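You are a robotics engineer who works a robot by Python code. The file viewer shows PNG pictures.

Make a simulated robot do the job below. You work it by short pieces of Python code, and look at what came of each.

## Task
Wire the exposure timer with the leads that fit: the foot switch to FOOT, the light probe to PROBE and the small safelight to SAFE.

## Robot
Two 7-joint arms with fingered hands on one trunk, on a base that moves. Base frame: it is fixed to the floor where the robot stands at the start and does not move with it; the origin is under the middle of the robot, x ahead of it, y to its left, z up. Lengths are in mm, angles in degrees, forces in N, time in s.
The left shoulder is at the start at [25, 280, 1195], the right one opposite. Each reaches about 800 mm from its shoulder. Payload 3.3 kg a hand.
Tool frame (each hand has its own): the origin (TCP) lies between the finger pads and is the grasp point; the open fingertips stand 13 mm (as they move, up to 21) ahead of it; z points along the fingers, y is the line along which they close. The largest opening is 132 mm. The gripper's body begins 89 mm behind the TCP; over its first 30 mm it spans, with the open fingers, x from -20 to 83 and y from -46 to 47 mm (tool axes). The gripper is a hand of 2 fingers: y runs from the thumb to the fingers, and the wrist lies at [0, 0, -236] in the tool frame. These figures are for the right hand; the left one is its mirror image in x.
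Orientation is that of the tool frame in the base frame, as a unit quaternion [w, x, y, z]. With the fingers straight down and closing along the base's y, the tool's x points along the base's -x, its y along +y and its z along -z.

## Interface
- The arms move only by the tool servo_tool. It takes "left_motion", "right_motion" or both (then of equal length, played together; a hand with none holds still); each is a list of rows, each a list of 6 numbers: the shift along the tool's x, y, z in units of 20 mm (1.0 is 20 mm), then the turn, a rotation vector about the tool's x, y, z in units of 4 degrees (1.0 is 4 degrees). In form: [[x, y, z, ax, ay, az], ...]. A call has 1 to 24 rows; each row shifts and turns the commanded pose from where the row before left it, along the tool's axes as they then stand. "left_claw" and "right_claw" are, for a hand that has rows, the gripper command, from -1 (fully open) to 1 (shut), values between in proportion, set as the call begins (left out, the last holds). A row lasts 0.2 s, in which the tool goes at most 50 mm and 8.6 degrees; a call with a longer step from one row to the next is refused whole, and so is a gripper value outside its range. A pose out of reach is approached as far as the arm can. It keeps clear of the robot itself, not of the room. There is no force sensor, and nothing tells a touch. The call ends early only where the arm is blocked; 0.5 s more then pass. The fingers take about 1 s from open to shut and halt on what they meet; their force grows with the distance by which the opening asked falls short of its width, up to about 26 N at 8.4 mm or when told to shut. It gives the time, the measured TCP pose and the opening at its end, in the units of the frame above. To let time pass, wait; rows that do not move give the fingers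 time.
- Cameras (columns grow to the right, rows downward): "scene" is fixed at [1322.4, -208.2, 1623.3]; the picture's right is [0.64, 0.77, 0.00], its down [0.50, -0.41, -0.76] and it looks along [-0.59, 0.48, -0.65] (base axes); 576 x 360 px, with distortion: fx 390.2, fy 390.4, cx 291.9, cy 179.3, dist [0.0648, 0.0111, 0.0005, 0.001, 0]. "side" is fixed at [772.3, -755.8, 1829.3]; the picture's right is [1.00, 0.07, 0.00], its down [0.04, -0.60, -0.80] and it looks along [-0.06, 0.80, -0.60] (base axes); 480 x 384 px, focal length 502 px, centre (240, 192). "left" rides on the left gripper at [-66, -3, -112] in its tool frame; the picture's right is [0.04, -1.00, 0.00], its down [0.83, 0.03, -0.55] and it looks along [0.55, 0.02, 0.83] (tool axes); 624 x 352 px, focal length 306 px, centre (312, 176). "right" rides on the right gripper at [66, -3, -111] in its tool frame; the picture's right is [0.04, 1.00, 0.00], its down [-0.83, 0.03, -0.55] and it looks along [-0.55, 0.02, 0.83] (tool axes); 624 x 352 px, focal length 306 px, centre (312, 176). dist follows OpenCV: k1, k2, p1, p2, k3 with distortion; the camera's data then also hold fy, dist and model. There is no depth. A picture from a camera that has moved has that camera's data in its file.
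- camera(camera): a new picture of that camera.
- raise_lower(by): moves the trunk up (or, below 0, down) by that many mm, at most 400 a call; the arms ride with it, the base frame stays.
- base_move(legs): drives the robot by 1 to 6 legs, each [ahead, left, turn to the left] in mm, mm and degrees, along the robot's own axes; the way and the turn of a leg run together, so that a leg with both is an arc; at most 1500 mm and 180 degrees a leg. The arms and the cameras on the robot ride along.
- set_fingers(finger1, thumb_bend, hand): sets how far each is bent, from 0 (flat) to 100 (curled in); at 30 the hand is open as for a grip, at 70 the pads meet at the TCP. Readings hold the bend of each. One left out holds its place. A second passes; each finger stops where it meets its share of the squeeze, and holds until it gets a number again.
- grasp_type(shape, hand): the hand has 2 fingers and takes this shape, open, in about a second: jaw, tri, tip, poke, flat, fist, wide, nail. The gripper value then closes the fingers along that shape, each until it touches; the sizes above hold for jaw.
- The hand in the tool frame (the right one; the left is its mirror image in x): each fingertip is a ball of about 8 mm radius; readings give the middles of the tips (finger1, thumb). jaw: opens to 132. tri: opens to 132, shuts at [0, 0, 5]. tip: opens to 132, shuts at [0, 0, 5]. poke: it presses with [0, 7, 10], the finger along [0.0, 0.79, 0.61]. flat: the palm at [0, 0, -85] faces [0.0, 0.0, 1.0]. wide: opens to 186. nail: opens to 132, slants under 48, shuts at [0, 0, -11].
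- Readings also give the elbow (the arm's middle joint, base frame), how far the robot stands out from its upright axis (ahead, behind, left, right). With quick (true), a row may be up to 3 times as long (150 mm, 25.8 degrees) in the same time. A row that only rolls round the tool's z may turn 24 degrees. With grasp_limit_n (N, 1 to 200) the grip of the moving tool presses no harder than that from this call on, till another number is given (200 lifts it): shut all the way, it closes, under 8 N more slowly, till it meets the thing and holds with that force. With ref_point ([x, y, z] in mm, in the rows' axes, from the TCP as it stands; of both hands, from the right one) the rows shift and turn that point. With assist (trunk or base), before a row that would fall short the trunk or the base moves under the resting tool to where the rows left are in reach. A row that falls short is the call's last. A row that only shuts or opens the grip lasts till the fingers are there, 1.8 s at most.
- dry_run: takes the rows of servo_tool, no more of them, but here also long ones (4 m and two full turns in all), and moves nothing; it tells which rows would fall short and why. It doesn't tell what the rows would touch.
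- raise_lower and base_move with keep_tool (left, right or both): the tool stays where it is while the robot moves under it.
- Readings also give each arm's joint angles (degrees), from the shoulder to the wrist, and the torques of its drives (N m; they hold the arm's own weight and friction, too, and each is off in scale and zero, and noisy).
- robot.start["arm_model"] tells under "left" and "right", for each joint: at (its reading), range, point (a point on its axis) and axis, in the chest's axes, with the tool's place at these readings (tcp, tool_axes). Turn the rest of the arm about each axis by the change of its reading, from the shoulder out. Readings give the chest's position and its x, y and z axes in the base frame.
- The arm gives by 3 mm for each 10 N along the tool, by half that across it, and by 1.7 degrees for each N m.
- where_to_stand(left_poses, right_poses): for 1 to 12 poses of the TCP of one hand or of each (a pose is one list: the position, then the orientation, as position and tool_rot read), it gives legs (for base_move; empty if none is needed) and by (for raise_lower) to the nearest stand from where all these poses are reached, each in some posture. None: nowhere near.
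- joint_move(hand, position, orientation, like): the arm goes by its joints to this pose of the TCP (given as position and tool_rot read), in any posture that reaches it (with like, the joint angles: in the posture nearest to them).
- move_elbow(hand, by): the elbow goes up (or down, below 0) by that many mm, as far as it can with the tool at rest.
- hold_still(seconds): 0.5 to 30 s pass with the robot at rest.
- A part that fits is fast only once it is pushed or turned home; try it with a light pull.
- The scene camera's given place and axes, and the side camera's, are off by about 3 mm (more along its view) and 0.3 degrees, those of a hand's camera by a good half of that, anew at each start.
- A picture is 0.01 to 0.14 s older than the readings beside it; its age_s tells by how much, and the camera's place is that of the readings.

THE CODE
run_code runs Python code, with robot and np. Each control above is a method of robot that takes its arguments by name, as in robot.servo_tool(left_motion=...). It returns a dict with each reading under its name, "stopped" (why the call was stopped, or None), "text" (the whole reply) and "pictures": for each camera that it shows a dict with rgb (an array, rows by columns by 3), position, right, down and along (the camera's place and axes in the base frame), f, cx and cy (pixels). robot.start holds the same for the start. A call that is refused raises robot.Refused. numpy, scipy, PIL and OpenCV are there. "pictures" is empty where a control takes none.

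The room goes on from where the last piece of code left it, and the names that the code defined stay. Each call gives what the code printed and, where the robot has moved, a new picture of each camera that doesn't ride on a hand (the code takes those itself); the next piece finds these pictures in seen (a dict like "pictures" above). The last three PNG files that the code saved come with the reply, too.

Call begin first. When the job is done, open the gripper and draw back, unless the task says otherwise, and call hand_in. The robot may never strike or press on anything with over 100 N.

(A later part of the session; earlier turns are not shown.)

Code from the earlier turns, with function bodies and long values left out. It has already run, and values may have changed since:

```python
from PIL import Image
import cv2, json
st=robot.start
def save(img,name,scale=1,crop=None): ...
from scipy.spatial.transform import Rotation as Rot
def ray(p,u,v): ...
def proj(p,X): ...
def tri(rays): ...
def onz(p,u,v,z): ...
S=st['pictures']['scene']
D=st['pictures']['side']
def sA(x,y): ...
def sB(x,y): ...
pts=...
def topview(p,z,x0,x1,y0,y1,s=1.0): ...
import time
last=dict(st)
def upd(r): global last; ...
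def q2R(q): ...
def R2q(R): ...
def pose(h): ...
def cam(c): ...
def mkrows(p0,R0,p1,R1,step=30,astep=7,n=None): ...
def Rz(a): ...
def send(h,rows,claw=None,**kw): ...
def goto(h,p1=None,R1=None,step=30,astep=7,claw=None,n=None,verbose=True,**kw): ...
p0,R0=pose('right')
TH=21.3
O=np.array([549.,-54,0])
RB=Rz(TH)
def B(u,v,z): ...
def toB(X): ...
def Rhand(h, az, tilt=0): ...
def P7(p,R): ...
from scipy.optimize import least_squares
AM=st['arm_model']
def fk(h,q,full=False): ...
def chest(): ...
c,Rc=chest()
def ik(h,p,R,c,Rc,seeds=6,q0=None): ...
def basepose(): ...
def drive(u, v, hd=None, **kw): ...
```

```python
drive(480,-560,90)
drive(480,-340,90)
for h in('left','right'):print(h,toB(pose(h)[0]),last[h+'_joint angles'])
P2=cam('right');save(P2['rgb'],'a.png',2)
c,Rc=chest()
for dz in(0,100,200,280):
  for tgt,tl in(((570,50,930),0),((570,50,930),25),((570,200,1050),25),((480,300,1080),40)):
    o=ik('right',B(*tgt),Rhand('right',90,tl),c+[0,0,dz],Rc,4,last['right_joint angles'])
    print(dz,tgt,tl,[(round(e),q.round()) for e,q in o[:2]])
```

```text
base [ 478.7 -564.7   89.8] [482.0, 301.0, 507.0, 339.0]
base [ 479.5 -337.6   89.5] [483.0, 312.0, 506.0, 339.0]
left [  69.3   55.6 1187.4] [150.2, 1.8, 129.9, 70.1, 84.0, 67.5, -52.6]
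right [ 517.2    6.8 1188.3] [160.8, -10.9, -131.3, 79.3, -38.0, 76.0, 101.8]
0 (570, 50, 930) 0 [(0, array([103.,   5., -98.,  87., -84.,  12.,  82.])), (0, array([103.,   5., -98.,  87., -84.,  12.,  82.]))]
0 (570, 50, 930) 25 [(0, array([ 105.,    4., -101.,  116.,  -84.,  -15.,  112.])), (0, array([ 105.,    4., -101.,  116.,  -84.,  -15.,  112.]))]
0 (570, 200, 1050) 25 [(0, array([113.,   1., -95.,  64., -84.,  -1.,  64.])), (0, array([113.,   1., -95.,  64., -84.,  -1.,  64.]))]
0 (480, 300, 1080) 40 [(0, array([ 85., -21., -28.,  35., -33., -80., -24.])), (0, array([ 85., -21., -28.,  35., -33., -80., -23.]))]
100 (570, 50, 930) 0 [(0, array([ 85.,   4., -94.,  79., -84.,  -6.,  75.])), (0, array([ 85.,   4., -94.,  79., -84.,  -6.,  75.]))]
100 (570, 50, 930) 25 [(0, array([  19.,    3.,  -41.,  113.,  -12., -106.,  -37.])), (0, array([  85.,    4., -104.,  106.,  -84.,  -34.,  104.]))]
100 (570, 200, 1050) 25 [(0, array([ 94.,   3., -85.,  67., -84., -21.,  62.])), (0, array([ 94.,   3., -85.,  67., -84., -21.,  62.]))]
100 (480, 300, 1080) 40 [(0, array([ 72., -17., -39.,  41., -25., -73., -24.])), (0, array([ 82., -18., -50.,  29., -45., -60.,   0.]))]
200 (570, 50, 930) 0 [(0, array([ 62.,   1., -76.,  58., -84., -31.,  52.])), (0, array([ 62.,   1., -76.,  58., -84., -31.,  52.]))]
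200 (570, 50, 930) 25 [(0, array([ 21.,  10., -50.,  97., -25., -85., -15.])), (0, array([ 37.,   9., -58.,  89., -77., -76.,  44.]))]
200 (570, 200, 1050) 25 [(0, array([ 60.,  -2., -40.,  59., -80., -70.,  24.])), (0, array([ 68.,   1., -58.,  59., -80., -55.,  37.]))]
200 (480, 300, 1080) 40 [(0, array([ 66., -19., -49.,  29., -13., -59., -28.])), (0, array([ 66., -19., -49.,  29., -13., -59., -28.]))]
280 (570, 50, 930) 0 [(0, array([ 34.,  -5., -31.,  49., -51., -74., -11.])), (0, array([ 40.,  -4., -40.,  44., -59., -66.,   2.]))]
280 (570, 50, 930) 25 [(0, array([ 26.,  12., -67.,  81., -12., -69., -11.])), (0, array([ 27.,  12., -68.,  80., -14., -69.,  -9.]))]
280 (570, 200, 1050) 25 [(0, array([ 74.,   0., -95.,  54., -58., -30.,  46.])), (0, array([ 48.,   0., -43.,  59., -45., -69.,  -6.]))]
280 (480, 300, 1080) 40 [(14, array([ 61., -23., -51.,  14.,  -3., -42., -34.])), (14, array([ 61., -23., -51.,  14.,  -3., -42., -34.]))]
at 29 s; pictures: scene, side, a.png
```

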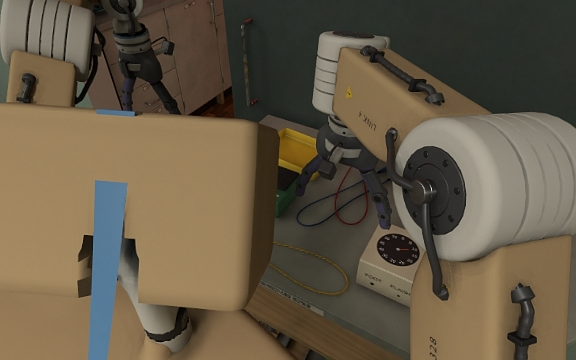

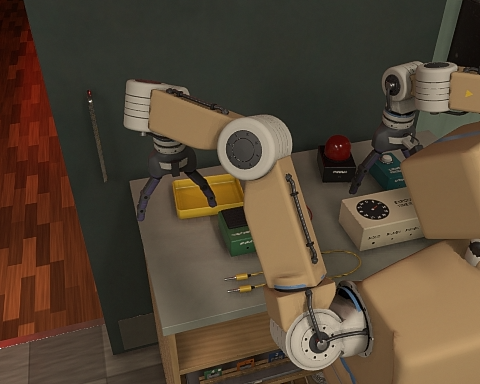

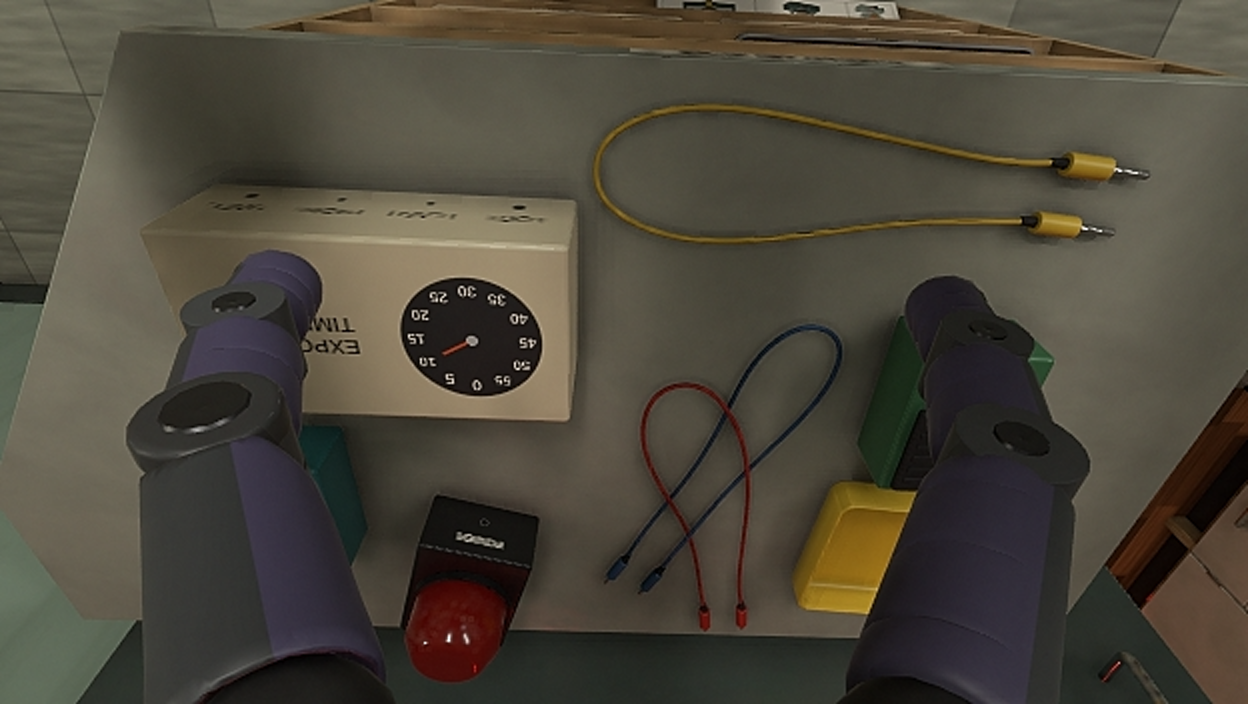

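```python
upd(robot.raise_lower(by=120))
print(pose('right')[0],chest())
PICS={}
def show(p,name,scale=2,crop=None,gain=1.3,marks=None,rot=True,ret=False):
    img=p['rgb'];H,W=img.shape[:2]
    x0,y0,x1,y1=[int(round(a)) for a in crop] if crop is not None else (0,0,W,H)
    x0=max(x0,0);y0=max(y0,0);x1=min(x1,W);y1=min(y1,H)
    im=np.clip(img[y0:y1,x0:x1].astype(float)*gain,0,255).astype(np.uint8)
    im=cv2.resize(im,None,fx=scale,fy=scale,interpolation=cv2.INTER_CUBIC)
    if rot: im=np.ascontiguousarray(im[::-1,::-1])
    h,w=im.shape[:2]
    def T(u,v):
        a=(u-x0+0.5)*scale-0.5;b=(v-y0+0.5)*scale-0.5
        return (int(round(w-1-a)),int(round(h-1-b))) if rot else (int(round(a)),int(round(b)))
    stp=50 if scale<3.5 else (10 if scale<12 else 5)
    for u in range((x0//stp+1)*stp,x1,stp):
        a=T(u,y0)[0];cv2.line(im,(a,0),(a,7),(255,255,0),1);cv2.putText(im,str(u),(a-12,18),0,0.38,(255,255,0),1)
    for v in range((y0//stp+1)*stp,y1,stp):
        b=T(x0,v)[1];cv2.line(im,(0,b),(7,b),(255,255,0),1);cv2.putText(im,str(v),(9,b+4),0,0.38,(255,255,0),1)
    if marks is not None:
        for m in marks:
            a=T(m[0],m[1]);cv2.drawMarker(im,a,(0,255,255),cv2.MARKER_CROSS,7,1)
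    if ret: return im
    Image.fromarray(im).save(name)
def gB(h,u,v,z,az=None,tilt=0,verbose=True,**kw):
    R=None if az is None else Rhand(h,az,tilt)
    r=goto(h,B(u,v,z),R,verbose=False,**kw)
    p,Rm=pose(h)
    if verbose: print(h,'B',toB(p),'err',toB(p)-[u,v,z],'ang',None if R is None else round(np.degrees(np.linalg.norm(Rot.from_matrix(Rm.T@R).as_rotvec())),2),'w',last[h+'_width'],np.round(last[h+'_joint angles']))
    return r
gB('right',470,230,1080,90,25)
PICS['leads1']=p=cam('right');show(p,'a.png',2.2)
gB('right',655,40,1060,90,25)
gB('right',655,30,1000,90,25)
PICS['timer1']=p=cam('right');show(p,'b.png',2.2)
```

```text
[1027.   140.6 1306.6] (array([1113.9, -189.2, 1316.1]), array([[-0.4, -0.9, -0. ],
       [ 0.9, -0.4,  0. ],
       [-0. , -0. ,  1. ]]))
right B [ 497.4   87.1 1225.7] err [  27.4 -142.9  145.7] ang 16.16 w 131.9 [ 144.  -16. -132.   74.  -45.   56.   96.]
right B [ 655.1   41.7 1058.7] err [ 0.1  1.7 -1.3] ang 0.25 w 131.9 [ 127.   13. -127.  132.  -56.  -14.  111.]
right B [ 654.9   27.1 1000.6] err [-0.1 -2.9  0.6] ang 0.43 w 131.9 [ 114.   10. -129.  132.  -60.  -27.  115.]
at 36 s; pictures: scene, side, a.png, b.png
```

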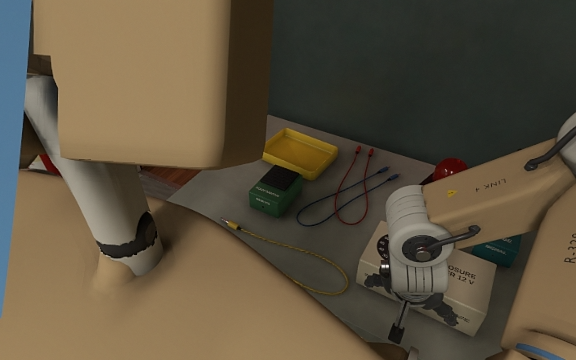

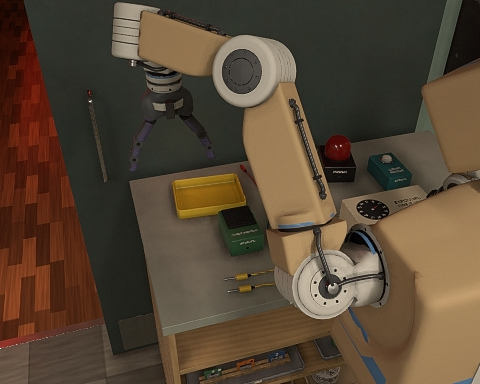

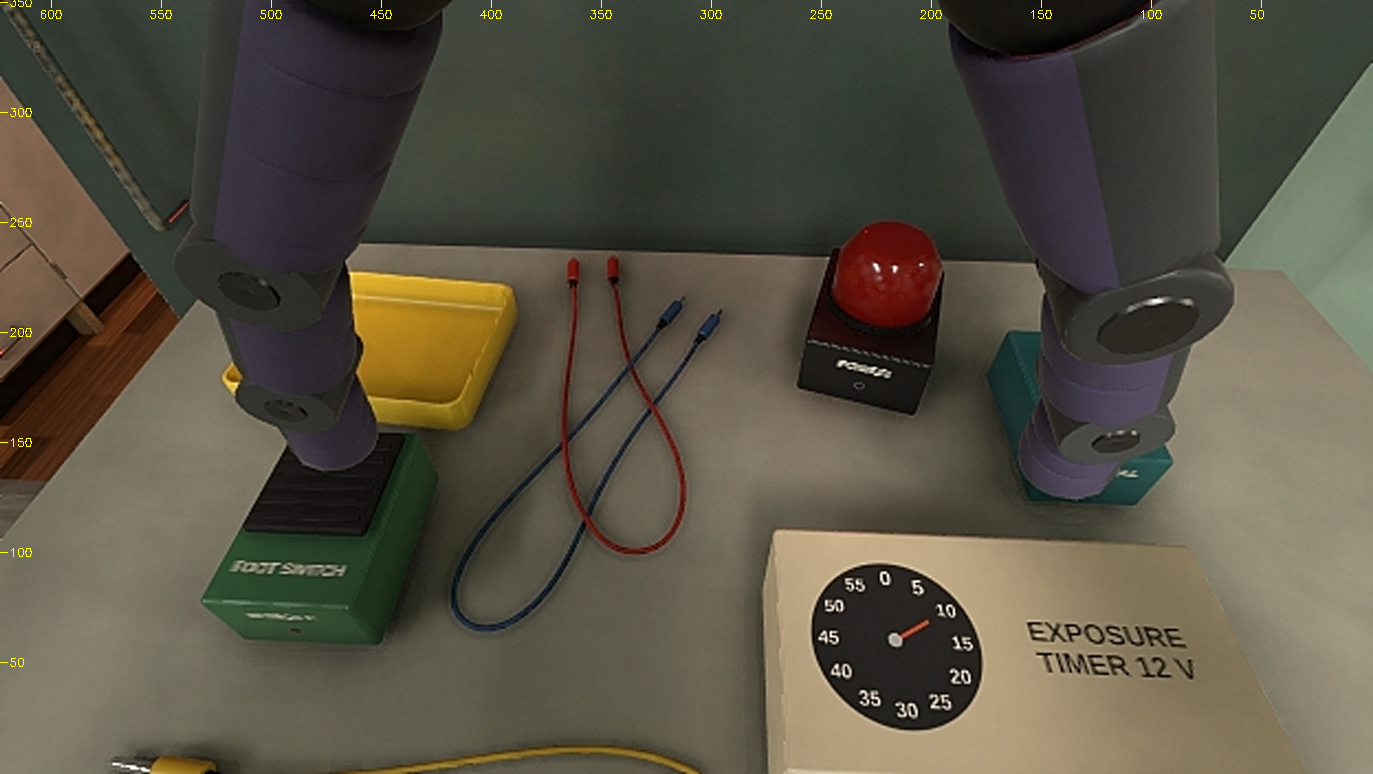

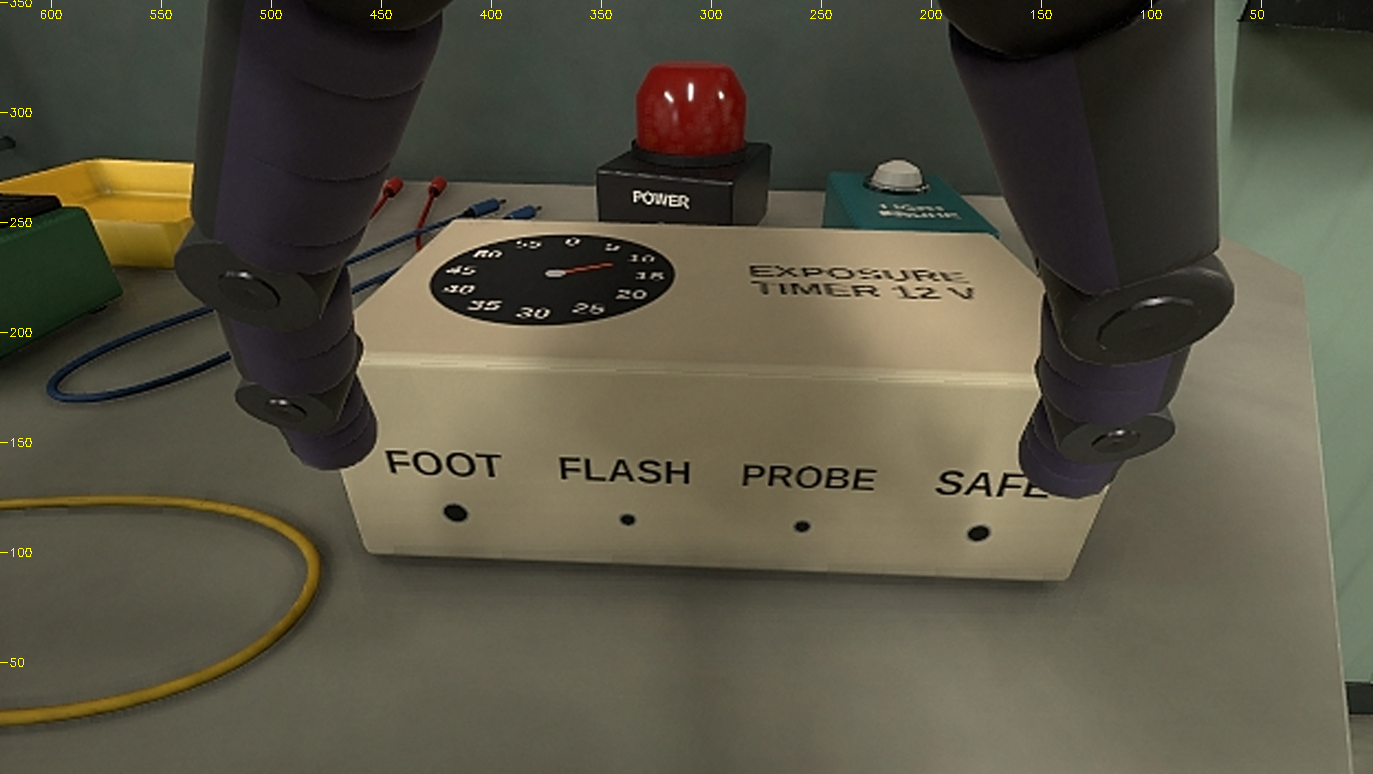

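```python
class Short(Exception): pass
def gB(h,u,v,z,az=None,tilt=0,verbose=True,tol=6,**kw):
    R=None if az is None else Rhand(h,az,tilt)
    r=goto(h,B(u,v,z),R,verbose=False,**kw)
    p,Rm=pose(h);e=toB(p)-[u,v,z]
    a=0 if R is None else np.degrees(np.linalg.norm(Rot.from_matrix(Rm.T@R).as_rotvec()))
    if verbose: print(h,'B',toB(p),'err',e,'ang',round(a,2),'w',last[h+'_width'],np.round(last[h+'_joint angles']))
    if np.linalg.norm(e)>tol or a>3 or r.get('stopped'):
        print(r['text'][:700]);raise Short()
    return r
gB('right',600,10,1000,90,25)
PICS['timer2']=cam('right')
gB('right',710,10,1000,90,25)
PICS['timer3']=cam('right')
gB('right',655,20,1050,90,15)
PICS['timer4']=cam('right')
ims=[show(PICS[k],None,1.1,ret=True) for k in('timer1','timer2','timer3','timer4')]
save(np.vstack([np.hstack(ims[:2]),np.hstack(ims[2:])]),'a.png')
show(PICS['leads1'],'b.png',7,(280,80,400,245),gain=1.6)
print(chest(),last['right_elbow'])
```

```text
right B [600.4  10.5 999.4] err [ 0.4  0.5 -0.6] ang 0.13 w 131.9 [ 112.   -1. -124.  128.  -64.  -23.  125.]
right B [ 712.6   10.9 1000.6] err [2.6 0.9 0.6] ang 0.43 w 131.9 [ 110.   26. -128.  139.  -65.  -32.  108.]
right B [ 655.    19.9 1048.9] err [-0.  -0.1 -1.1] ang 0.36 w 131.9 [ 118.   19. -117.  127.  -65.   -4.  104.]
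(array([1114.5, -188.5, 1316.4]), array([[-0.4, -0.9, -0. ],
       [ 0.9, -0.4,  0. ],
       [-0. , -0. ,  1. ]])) [1347.2, 192.6, 1436.7]
at 39 s; pictures: scene, side, a.png, b.png
```

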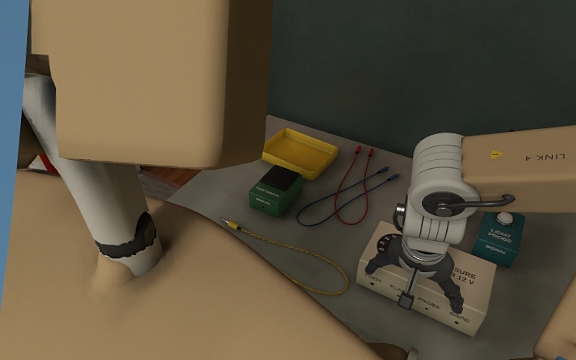

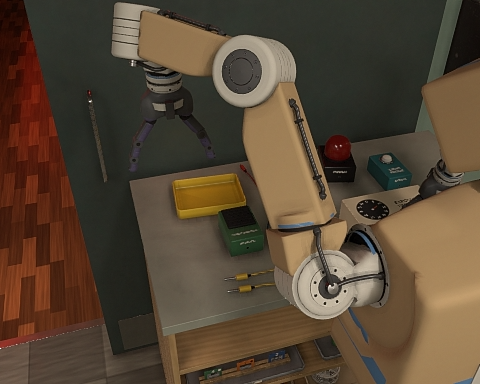

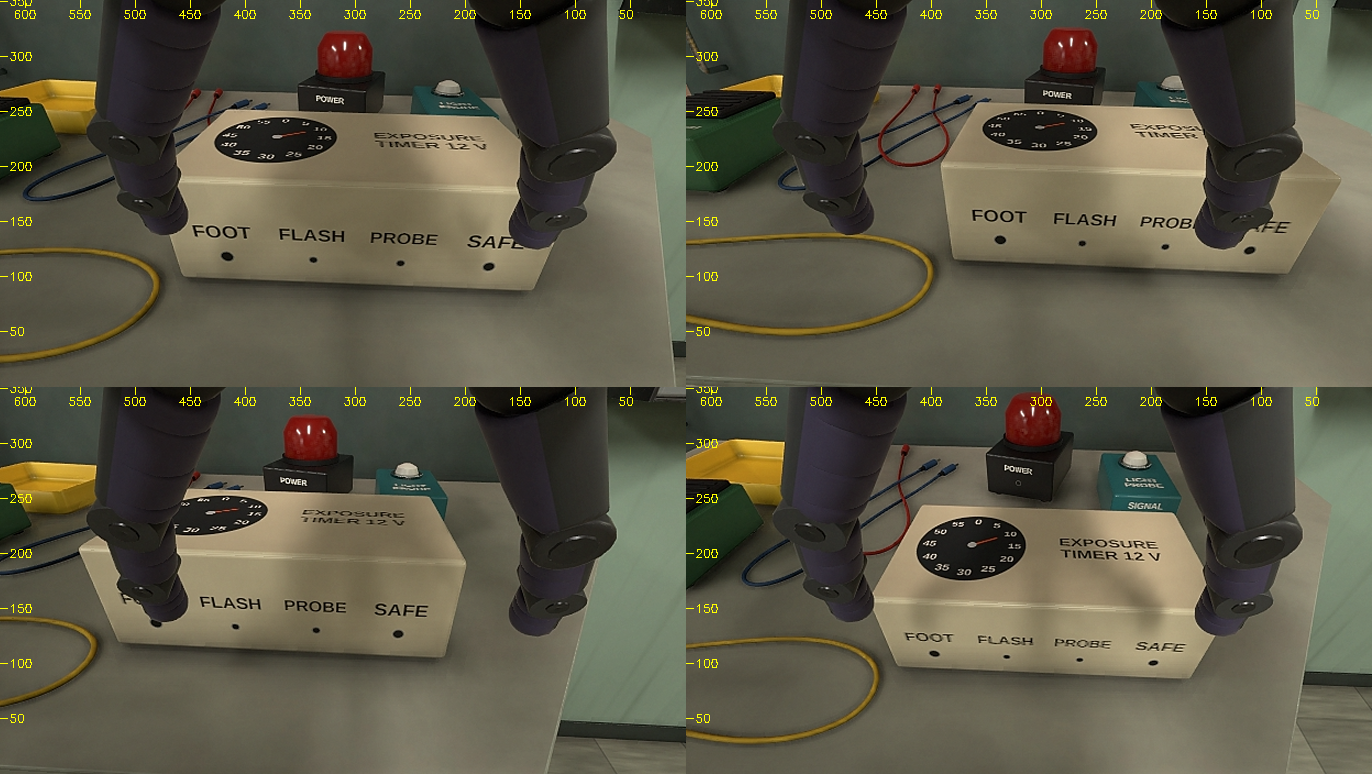

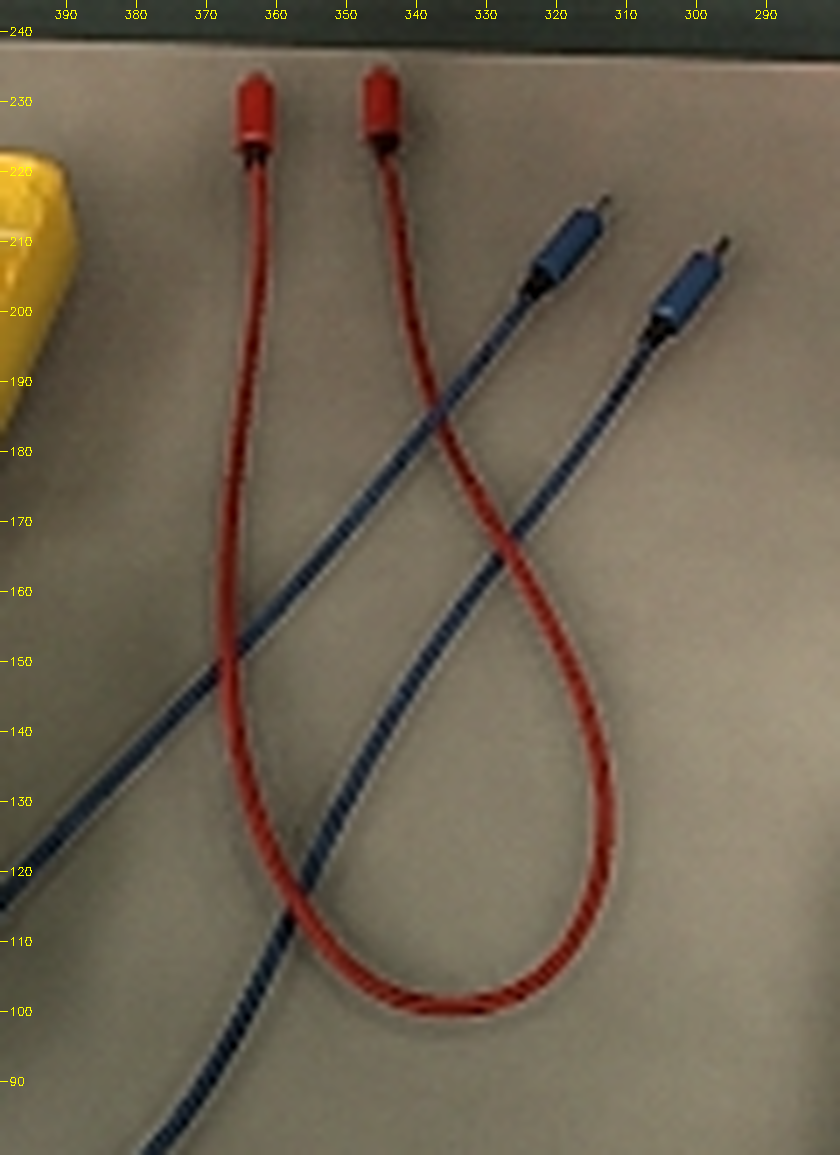

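```python
def ray2(p,u,v):  # u,v are pixel indices
    return ray(p,u+0.5,v+0.5)
def proj2(p,X): return proj(p,X)-0.5
def pB(p,*uvz): return proj2(p,B(*uvz))[0]
def blob(p,u,v,r=9,search=10):
    g=p['rgb'].astype(float).mean(2)
    u=int(round(u));v=int(round(v))
    gb=cv2.GaussianBlur(g,(0,0),1.2)
    w=gb[v-search:v+search+1,u-search:u+search+1];j,i=np.unravel_index(w.argmin(),w.shape);u+=i-search;v+=j-search
    for _ in range(2):
        w=g[v-r:v+r+1,u-r:u+r+1];bg=np.median(np.r_[w[0],w[-1],w[:,0],w[:,-1]]);lo=np.percentile(w,1.5)
        a=np.clip((bg-w)/(bg-lo),0,1);m=(a>0.5).astype(np.uint8)
        n,l=cv2.connectedComponents(m);k=l[r,r]
        m=cv2.dilate((l==k).astype(np.uint8),np.ones((3,3),np.uint8));a=a*m
        yy,xx=np.mgrid[-r:r+1,-r:r+1];cu=(a*xx).sum()/a.sum();cv_=(a*yy).sum()/a.sum()
        wd=4*np.sqrt((a*(xx-cu)**2).sum()/a.sum());ht=4*np.sqrt((a*(yy-cv_)**2).sum()/a.sum())
        U,V=u+cu,v+cv_;u=int(round(U));v=int(round(V))
    return U,V,wd,ht
SOCK={}
for nm,g in dict(FOOT=(572,84,930),FLASH=(628,84,930),PROBE=(684,83,930),SAFE=(740,82,930)).items():
    rays=[];ws=[]
    for k in('timer1','timer2','timer3','timer4'):
        if nm=='FOOT' and k=='timer3': continue
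        p=PICS[k];uv=pB(p,*g);b=blob(p,*uv,search=9);rays.append(ray2(p,b[0],b[1]))
        ws.append(b[2]*((B(*g)-p['position'])@p['along'])/p['f'])
    X,e=tri(rays);SOCK[nm]=toB(X);print(nm,toB(X),np.round(e,2).tolist(),np.array(ws))
show(PICS['timer1'],'a.png',5,(160,85,440,160))
```

```text
FOOT [582.2  84.3 925.6] [0.72, 0.6, 0.27] [7.9 7.7 8. ]
FLASH [638.   86.  922.4] [0.34, 0.54, 0.84, 0.57] [ 8.5  5.  10.5  5.1]
PROBE [687.6  78.2 934.3] [16.16, 4.56, 8.28, 4.56] [ 9.5  5.3 10.7  5.1]
SAFE [749.9  83.9 925.1] [0.99, 1.12, 0.77, 0.67] [7.2 7.6 7.  7.3]
at 39 s; pictures: a.png
```

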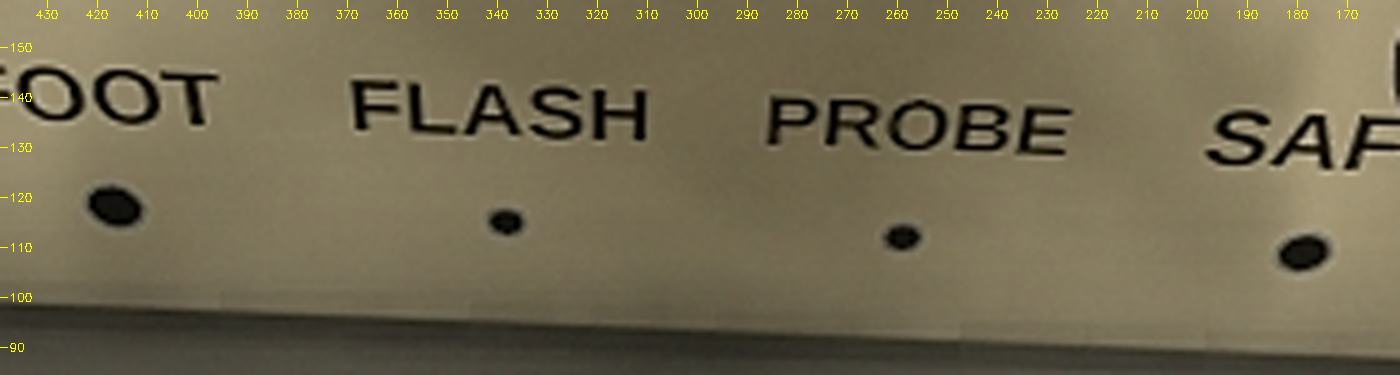

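```python
for nm,g in dict(FOOT=(582,84,925),FLASH=(638,84,925),PROBE=(694,84,925),SAFE=(750,84,925)).items():
    rays=[];ws=[]
    for k in('timer1','timer2','timer3','timer4'):
        if nm=='FOOT' and k=='timer3': continue
        p=PICS[k];uv=pB(p,*g);b=blob(p,*uv,search=4,r=8);rays.append(ray2(p,b[0],b[1]))
        ws.append(b[2]*((B(*g)-p['position'])@p['along'])/p['f'])
    X,e=tri(rays);SOCK[nm]=toB(X);print(nm,toB(X),np.round(e,2).tolist(),np.array(ws))
c,Rc=chest()
for dz in (0,80):
  for h,tgt,az,tl,q0 in(('left',(250,40,1100),90,15,[30,10,50,90,25,-85,15]),('left',(225,87,915),180,0,[30,10,50,90,25,-85,100]),('left',(263,120,926),90,0,[30,10,50,90,25,-85,15]),
     ('right',(655,20,1100),90,15,[30,10,-50,90,-25,-85,-15]),('right',(582,40,926),90,0,[30,10,-50,90,-25,-85,-15]),('right',(225,46,915),180,0,[30,10,-50,90,-25,-85,-100])):
    o=ik(h,B(*tgt),Rhand(h,az,tl),c+[0,0,dz],Rc,1,q0)
    print(dz,h,tgt,az,tl,[(round(e),q.round(),toB(c+[0,0,dz]+Rc@fk(h,q,True)[2][3]).round()) for e,q in o[:2]])
```

```text
FOOT [582.2  84.3 925.6] [0.72, 0.6, 0.27] [8.  7.8 8.2]
FLASH [638.   84.6 925.1] [0.67, 0.87, 0.75, 0.61] [5.1 5.1 5.1 5.1]
PROBE [693.9  84.4 925.1] [0.83, 0.98, 0.76, 0.64] [5.2 5.3 5.1 5.2]
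SAFE [749.9  83.9 925.1] [0.99, 1.12, 0.77, 0.67] [7.3 7.8 7.1 7.5]
0 left (250, 40, 1100) 90 15 [(155, array([ -6., -23., -20., 144.,  84., -60., 172.]), array([ 322., -316., 1052.]))]
0 left (225, 87, 915) 180 0 [(0, array([  25.,    0.,   -7.,   90.,    7., -115.,   -0.]), array([ 202., -167., 1064.]))]
0 left (263, 120, 926) 90 0 [(19, array([ 80., -23.,  91.,  40.,  84.,  -2., 164.]), array([ 288.,  -40., 1267.]))]
0 right (655, 20, 1100) 90 15 [(84, array([   4.,  -23.,   -0.,  143.,  -33., -115.,  -70.]), array([ 646., -272., 1051.]))]
0 right (582, 40, 926) 90 0 [(9, array([  21.,  -10.,  -25.,   93.,   -0., -115.,  -63.]), array([ 697., -189., 1061.]))]
0 right (225, 46, 915) 180 0 [(121, array([ 58., -23., -74.,  50., -56., -36., -44.]), array([ 622.,  -93., 1186.]))]
80 left (250, 40, 1100) 90 15 [(115, array([ -3., -23., -10., 133.,  84., -68., 172.]), array([ 318., -302., 1130.]))]
80 left (225, 87, 915) 180 0 [(0, array([ 22.,  -1.,  -4.,  78.,   3., -99.,   1.]), array([ 208., -182., 1136.]))]
80 left (263, 120, 926) 90 0 [(7, array([ 67., -23.,  78.,  35.,  75., -14., 172.]), array([ 289.,  -56., 1292.]))]
80 right (655, 20, 1100) 90 15 [(40, array([   9.,    3.,  -23.,  132.,    0., -115.,  -67.]), array([ 764., -247., 1112.]))]
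80 right (582, 40, 926) 90 0 [(0, array([  19.,  -12.,  -15.,   80.,  -28., -102.,  -44.]), array([ 693., -198., 1137.]))]
80 right (225, 46, 915) 180 0 [(125, array([ 41., -23., -66.,  46., -36., -49., -74.]), array([ 623., -138., 1209.]))]
at 39 s; pictures: none, as the robot has not moved
```

```python
def ikm(h,p,R,c,Rc,seeds=10):
    # solutions sorted by margin to joint limits
    rg=np.array(AM[h]['range']);o=ik(h,p,R,c,Rc,seeds)
    ok=[(round(float(np.minimum(q-rg[:,0],rg[:,1]-q).min())),q.round()) for e,q in o if e<3]
    ok.sort(key=lambda x:-x[0]);return ok if ok else [(-round(o[0][0]),o[0][1].round())]
t0=time.time()
for dz in (0,80):
  for h,tgt,az,tl in(('left',(250,40,1100),180,15),('left',(225,87,915),180,0),('left',(263,120,926),90,0),('left',(263,120,926),90,15),('left',(582,40,926),90,15)):
    print(dz,h,tgt,az,tl,ikm(h,B(*tgt),Rhand(h,az,tl),c+[0,0,dz],Rc,8)[:3])
print(time.time()-t0)
```

```text
0 left (250, 40, 1100) 180 15 [(0, array([ 119.,   14., -115.,  101.,  -84.,   22.,  170.]))]
0 left (225, 87, 915) 180 0 [(0, array([  25.,    0.,   -7.,   90.,    7., -115.,   -0.])), (0, array([  25.,    0.,   -7.,   90.,    7., -115.,   -0.])), (0, array([  25.,    0.,   -7.,   90.,    7., -115.,   -0.]))]
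0 left (263, 120, 926) 90 0 [(2, array([  33.,   -8.,    4.,   79.,  -24., -113.,  -66.])), (0, array([ 78.,  18., -86.,  60., -84., -10.,  42.])), (0, array([ 78.,  18., -86.,  60., -84., -10.,  42.]))]
0 left (263, 120, 926) 90 15 [(11, array([  21.,   -6.,   -1.,   97.,  -24., -104.,  -65.])), (0, array([ 67.,  27., -74.,  86., -84., -33.,  52.])), (0, array([ 67.,  27., -74.,  86., -84., -33.,  52.]))]
0 left (582, 40, 926) 90 15 [(-14, array([ 32., -23., -55.,  70.,  -2., -95., -30.]))]
80 left (250, 40, 1100) 180 15 [(0, array([ 105.,   15., -113.,   99.,  -84.,    9.,  171.]))]
80 left (225, 87, 915) 180 0 [(16, array([ 22.,  -1.,  -4.,  78.,   3., -99.,   1.])), (16, array([ 22.,  -1.,  -4.,  78.,   3., -99.,   1.])), (16, array([ 22.,  -1.,  -4.,  78.,   3., -99.,   1.]))]
80 left (263, 120, 926) 90 0 [(17, array([ 40.,   1.,  -0.,  50., -67., -89., -23.])), (4, array([ 57.,  10., -45.,  38., -80., -48.,  10.])), (4, array([ 57.,  10., -45.,  38., -80., -48.,  10.]))]
80 left (263, 120, 926) 90 15 [(15, array([ 28.,   8., -12.,  75., -69., -79., -11.])), (9, array([ 44.,  21., -48.,  73., -75., -54.,  22.])), (9, array([ 44.,  21., -48.,  73., -75., -54.,  22.]))]
80 left (582, 40, 926) 90 15 [(-11, array([ 35., -23., -57.,  51., -22., -78.,  -8.]))]
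7.751697540283203
at 39 s; pictures: none, as the robot has not moved
```

```python
upd(robot.raise_lower(by=85))
def jm(h,u,v,z,az,tilt,like=None):
    kw=dict(hand=h,position=[float(x) for x in B(u,v,z)],orientation=R2q(Rhand(h,az,tilt)))
    if like is not None: kw['like']=[float(x) for x in like]
    r=upd(robot.joint_move(**kw));print(h,toB(pose(h)[0]),np.round(last[h+'_joint angles']),'elbow',toB(last[h+'_elbow']));return r
c,Rc=chest()
print(ikm('left',B(240,67,1030),Rhand('left',180,0),c,Rc,8)[:3])
print(ikm('left',B(240,67,1060),Rhand('left',180,0),c,Rc,8)[:3])
```

```text
[(0, array([ 81.,  30., -91.,  88., -84.,  -7., 148.])), (0, array([ 81.,  30., -91.,  88., -84.,  -7., 148.]))]
[(0, array([ 88.,  30., -95.,  92., -84.,  -2., 151.])), (0, array([ 88.,  30., -95.,  92., -84.,  -2., 151.]))]
at 41 s; pictures: scene, side
```

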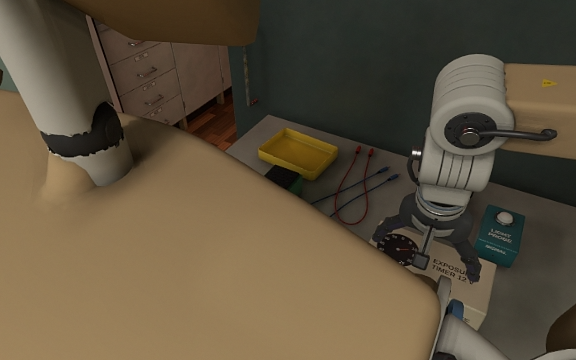

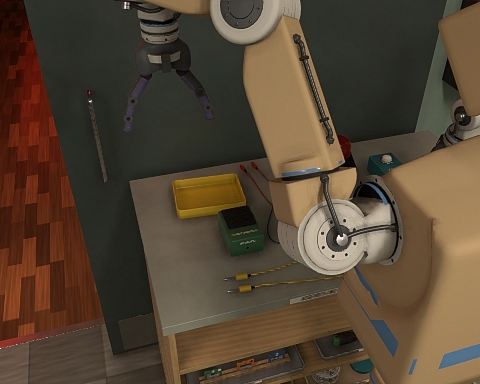

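```python
print(ikm('left',B(255,90,1070),Rhand('left',100,30),c,Rc,8)[:3])
r=jm('left',255,90,1070,100,30,like=[25,5,0,105,-25,-100,-50])
PICS['f1']=cam('left');show(PICS['f1'],'a.png',2.2)
```

```text
[(10, array([  14.,   11.,  -23.,  122.,   -3., -105.,  -53.])), (10, array([  14.,   11.,  -23.,  122.,   -3., -105.,  -53.])), (10, array([  14.,   11.,  -23.,  122.,   -3., -105.,  -53.]))]
Traceback (most recent call last):
  File "code17", line 3, in <module>
    r=jm('left',255,90,1070,100,30,like=[25,5,0,105,-25,-100,-50])
  File "code16", line 6, in jm
    r=upd(robot.joint_move(**kw));print(h,toB(pose(h)[0]),np.round(last[h+'_joint angles']),'elbow',toB(last[h+'_elbow']));return r
          ~~~~~~~~~~~~~~~~^^^^^^
Refused: it found no way there; nothing moved
at 41 s; pictures: scene, side
```

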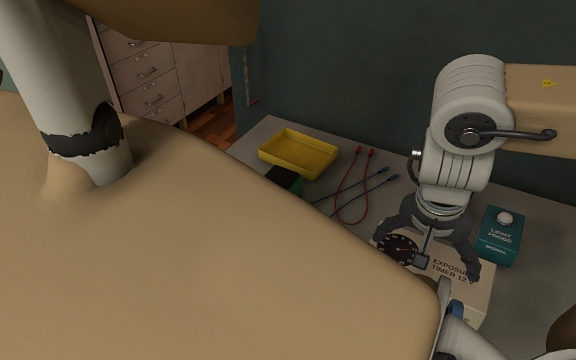

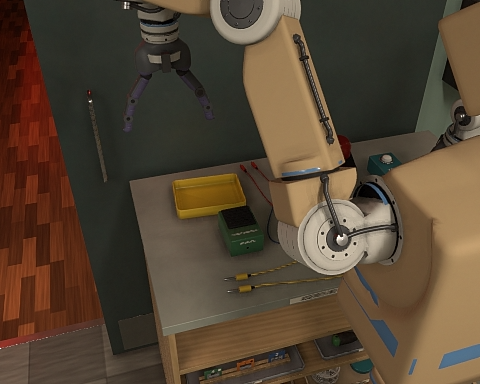

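```python
def jpath(h,qa,qb,n=8):
    c,Rc=chest()
    for s in np.linspace(0,1,n+1):
        q=np.array(qa)*(1-s)+np.array(qb)*s;p,R,P=fk(h,q,True)
        print(round(s,2),q.round(),'tcp',toB(c+Rc@p).round(),'wrist',toB(c+Rc@P[5]).round(),'elbow',toB(c+Rc@P[3]).round())
qa=np.array(last['left_joint angles']);qb=np.array([14,11,-23,122,-3,-105,-53.])
jpath('left',qa,qb)
```

```text
0.0 [148.   3. 132.  68.  84.  68. -51.] tcp [  72.   52. 1394.] wrist [  72.   52. 1631.] elbow [ 165. -146. 1638.]
0.12 [132.   4. 112.  75.  73.  47. -51.] tcp [ -27.   57. 1292.] wrist [ -13.   56. 1528.] elbow [ 155.  -91. 1585.]
0.25 [115.   5.  93.  82.  62.  25. -52.] tcp [-173.   14. 1255.] wrist [ -77.   17. 1471.] elbow [ 148.  -52. 1520.]
0.38 [ 98.   6.  74.  88.  51.   3. -52.] tcp [-297.  -35. 1328.] wrist [-105.  -24. 1465.] elbow [ 144.  -31. 1449.]
0.5 [ 81.   7.  54.  95.  40. -18. -52.] tcp [-322.   -6. 1467.] wrist [ -88.  -34. 1487.] elbow [ 143.  -29. 1373.]
0.62 [ 64.   8.  35. 102.  30. -40. -52.] tcp [-220.  118. 1546.] wrist [ -27.   -7. 1494.] elbow [ 145.  -46. 1298.]
0.75 [ 48.   9.  16. 109.  19. -62. -53.] tcp [ -37.  240. 1468.] wrist [  67.   28. 1457.] elbow [ 148.  -85. 1228.]
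0.88 [ 31.  10.  -4. 115.   8. -83. -53.] tcp [ 145.  240. 1267.] wrist [ 175.   31. 1373.] elbow [ 152. -143. 1169.]
1.0 [  14.   11.  -23.  122.   -3. -105.  -53.] tcp [ 257.   90. 1072.] wrist [ 276.  -28. 1276.] elbow [ 156. -220. 1128.]
at 41 s; pictures: none, as the robot has not moved
```

```python
def jq(h,q):
    c,Rc=chest();p,R,P=fk(h,q,True)
    U,_,Vt=np.linalg.svd(Rc@R)
    r=upd(robot.joint_move(hand=h,position=[float(x) for x in c+Rc@p],orientation=R2q(U@Vt),like=[float(x) for x in q]))
    print(h,toB(pose(h)[0]),np.round(last[h+'_joint angles']),'elbow',toB(last[h+'_elbow']));return r
for s in(0.25,0.5,0.75,1.0): jq('left',qa*(1-s)+qb*s)
PICS['f1']=cam('left');show(PICS['f1'],'a.png',2.2)
```

```text
left [-173.3   14.5 1255.8] [115.   4.  92.  84.  62.  25. -53.] elbow [ 148.1  -55.5 1522.1]
left [-323.5   -6.  1466. ] [105.  -2.  84.  98.  13. -12. -74.] elbow [ 180.4  -34.8 1479.2]
Traceback (most recent call last):
  File "code19", line 7, in <module>
    for s in(0.25,0.5,0.75,1.0): jq('left',qa*(1-s)+qb*s)
                                 ~~^^^^^^^^^^^^^^^^^^^^^^
  File "code19", line 5, in jq
    r=upd(robot.joint_move(hand=h,position=[float(x) for x in c+Rc@p],orientation=R2q(U@Vt),like=[float(x) for x in q]))
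          ~~~~~~~~~~~~~~~~^^^^^^^^^^^^^^^^^^^^^^^^^^^^^^^^^^^^^^^^^^^^^^^^^^^^^^^^^^^^^^^^^^^^^^^^^^^^^^^^^^^^^^^^^^^^^
Refused: it found no way there; nothing moved
at 45 s; pictures: scene, side
```

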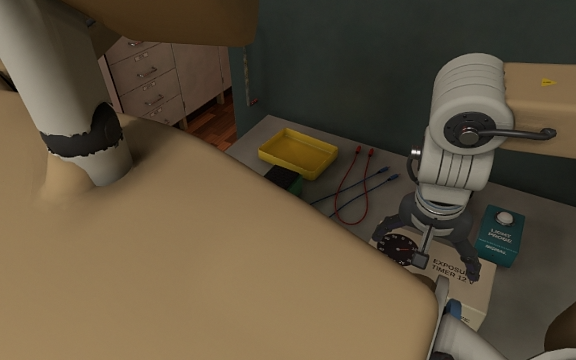

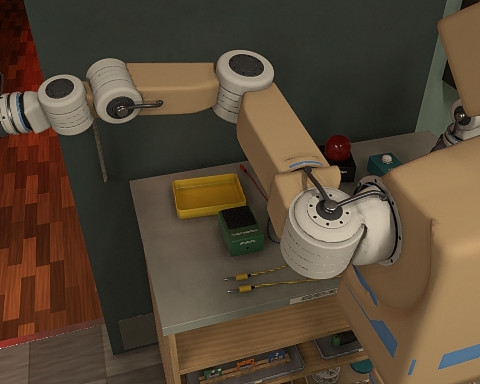

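```python
r=upd(robot.move_elbow(hand='left',by=-150));print(np.round(last['left_joint angles']),toB(last['left_elbow']))
qa=np.array(last['left_joint angles']);jpath('left',qa,qb,6)
```

```text
[ 72.  15.  39.  94.  55. -25. -43.] [ 107.1  -47.3 1335.5]
0.0 [ 72.  15.  39.  94.  55. -25. -43.] tcp [-321.  -10. 1470.] wrist [ -87.  -38. 1490.] elbow [ 106.  -46. 1335.]
0.17 [ 62.  14.  29.  99.  45. -39. -45.] tcp [-256.   87. 1514.] wrist [ -43.  -12. 1488.] elbow [ 114.  -57. 1292.]
0.33 [ 53.  14.  19. 103.  36. -52. -47.] tcp [-151.  185. 1496.] wrist [  13.   16. 1469.] elbow [ 122.  -76. 1251.]
0.5 [ 43.  13.   8. 108.  26. -65. -48.] tcp [ -25.  247. 1416.] wrist [  77.   35. 1433.] elbow [ 130. -102. 1212.]
0.67 [ 33.  12.  -2. 113.  16. -78. -50.] tcp [  96.  251. 1296.] wrist [ 145.   37. 1383.] elbow [ 138. -136. 1177.]
0.83 [ 24.  12. -13. 117.   7. -92. -51.] tcp [ 193.  193. 1171.] wrist [ 213.   16. 1327.] elbow [ 146. -175. 1148.]
1.0 [  14.   11.  -23.  122.   -3. -105.  -53.] tcp [ 255.   88. 1070.] wrist [ 274.  -29. 1275.] elbow [ 154. -221. 1127.]
at 46 s; pictures: scene, side
```

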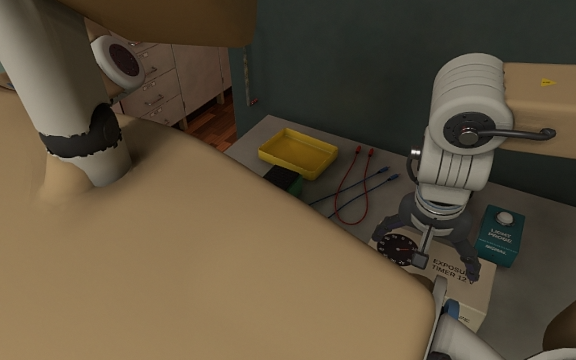

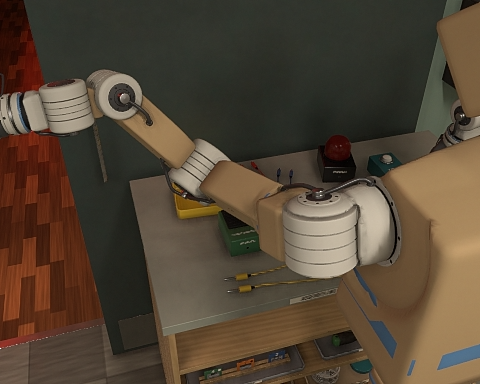

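```python
def sq(h,q):
    c,Rc=chest();p,R,P=fk(h,q,True);U,_,Vt=np.linalg.svd(Rc@R)
    goto(h,c+Rc@p,U@Vt);print(np.round(last[h+'_joint angles']),'elbow',toB(last[h+'_elbow']))
    if np.linalg.norm(pose(h)[0]-(c+Rc@p))>10: print(last['text'][:500]);raise Short()
for s in(0.25,0.5,0.75,1.0): sq('left',qa*(1-s)+qb*s)
PICS['f1']=cam('left');show(PICS['f1'],'a.png',2.2)
```

```text
left at [ 306.4   -0.1 1513.8] err [0.7 0.5 0.6] ang 0.27 w 131.9
[ 61.   9.  29. 102.  38. -44. -52.] elbow [ 135.8  -54.7 1282.6]
left at [ 437.6  168.3 1417.3] err [ 1.6 -0.5  0.1] ang 0.59 w 131.9
[ 47.   5.  14. 109.  33. -65. -65.] elbow [ 171.9  -85.8 1224.2]
left at [ 601.9  215.2 1233.9] err [-2.3  0.4  0.2] ang 0.39 w 131.9
[ 30.  14. -16. 115.  36. -85. -68.] elbow [ 136.2 -147.  1169.9]
left at [ 757.4  123.  1071.9] err [ 2.1  1.1 -0.8] ang 0.26 w 131.9
[  22.   21.  -41.  122.   25. -106.  -61.] elbow [ 108.5 -192.9 1147.1]
at 55 s; pictures: scene, side, a.png
```

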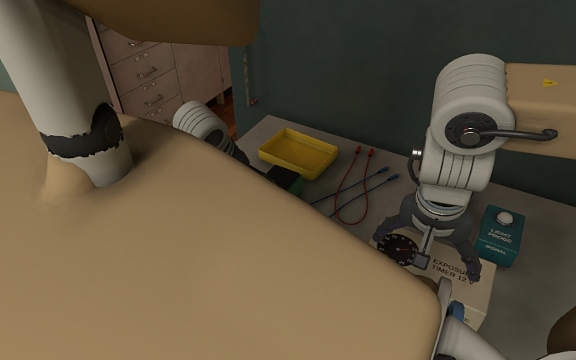

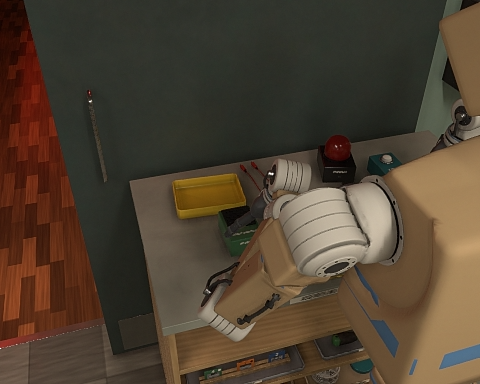

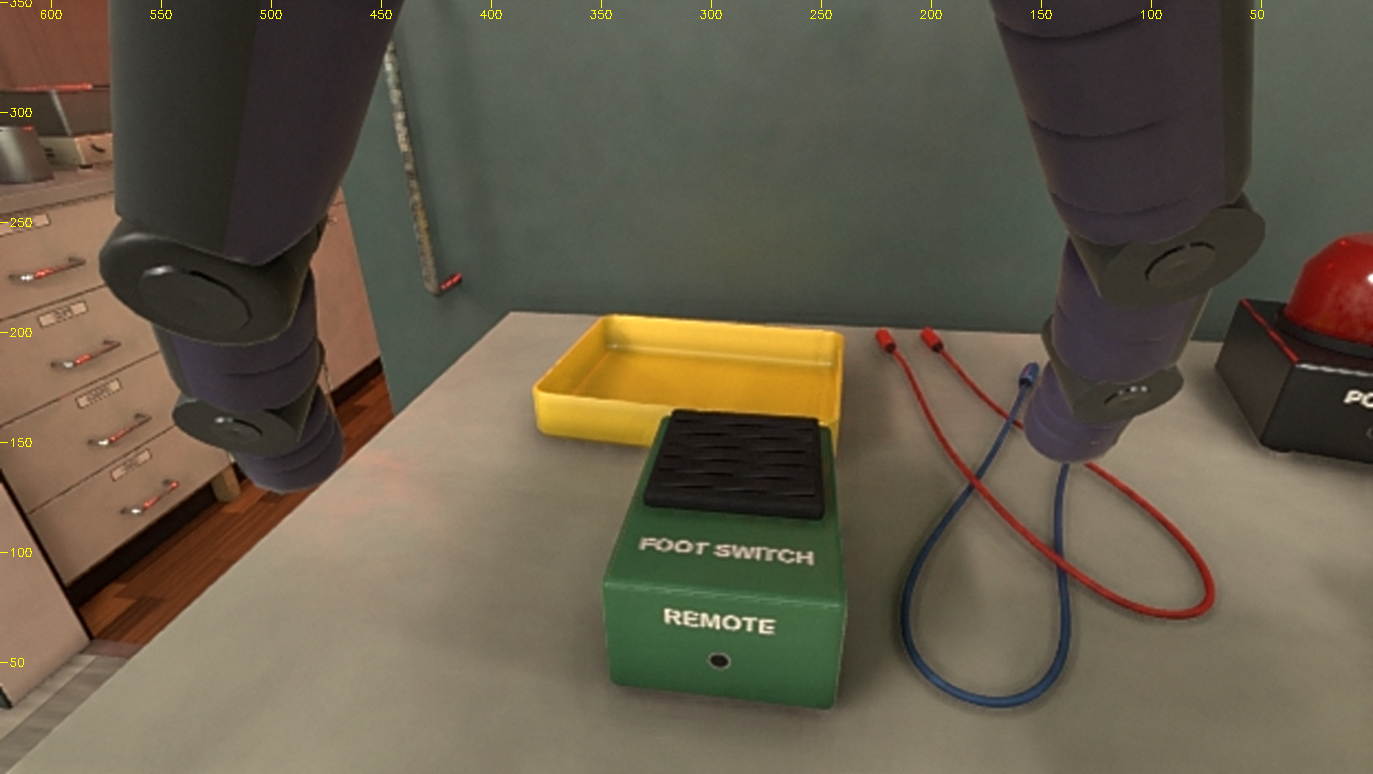

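```python
gB('left',235,90,1010,90,25);PICS['f2']=cam('left')
gB('left',300,95,1000,100,20);PICS['f3']=cam('left')
gB('left',263,105,975,90,10);PICS['f4']=cam('left')
gB('left',240,70,990,135,10);PICS['f5']=cam('left')
gB('left',240,70,975,180,0);PICS['f6']=cam('left')
ims=[show(PICS[k],None,1.1,ret=True,gain=1.1) for k in('f2','f3','f4','f5')]
save(np.vstack([np.hstack(ims[:2]),np.hstack(ims[2:])]),'a.png')
show(PICS['f6'],'b.png',2.2,gain=1.1)
```

```text
left B [ 233.7   89.8 1010.1] err [-1.3 -0.2  0.1] ang 0.35 w 131.9 [  9.  10. -22. 114.  28. -96. -94.]
left B [301.7  94.1 999.8] err [ 1.7 -0.9 -0.2] ang 0.33 w 131.9 [  21.   10.  -40.  103.   29. -102.  -69.]
left B [260.2 105.8 975.5] err [-2.8  0.8  0.5] ang 0.33 w 131.9 [  20.    1.  -18.   92.   22. -102.  -94.]
left B [239.8  70.3 991.9] err [-0.2  0.3  1.9] ang 0.3 w 131.9 [  24.   14.  -39.   99.   41. -114.  -49.]
left B [239.6  70.9 972.5] err [-0.4  0.9 -2.5] ang 0.36 w 131.9 [  26.    9.  -32.   88.   54. -116.  -24.]
at 62 s; pictures: scene, side, a.png, b.png
```

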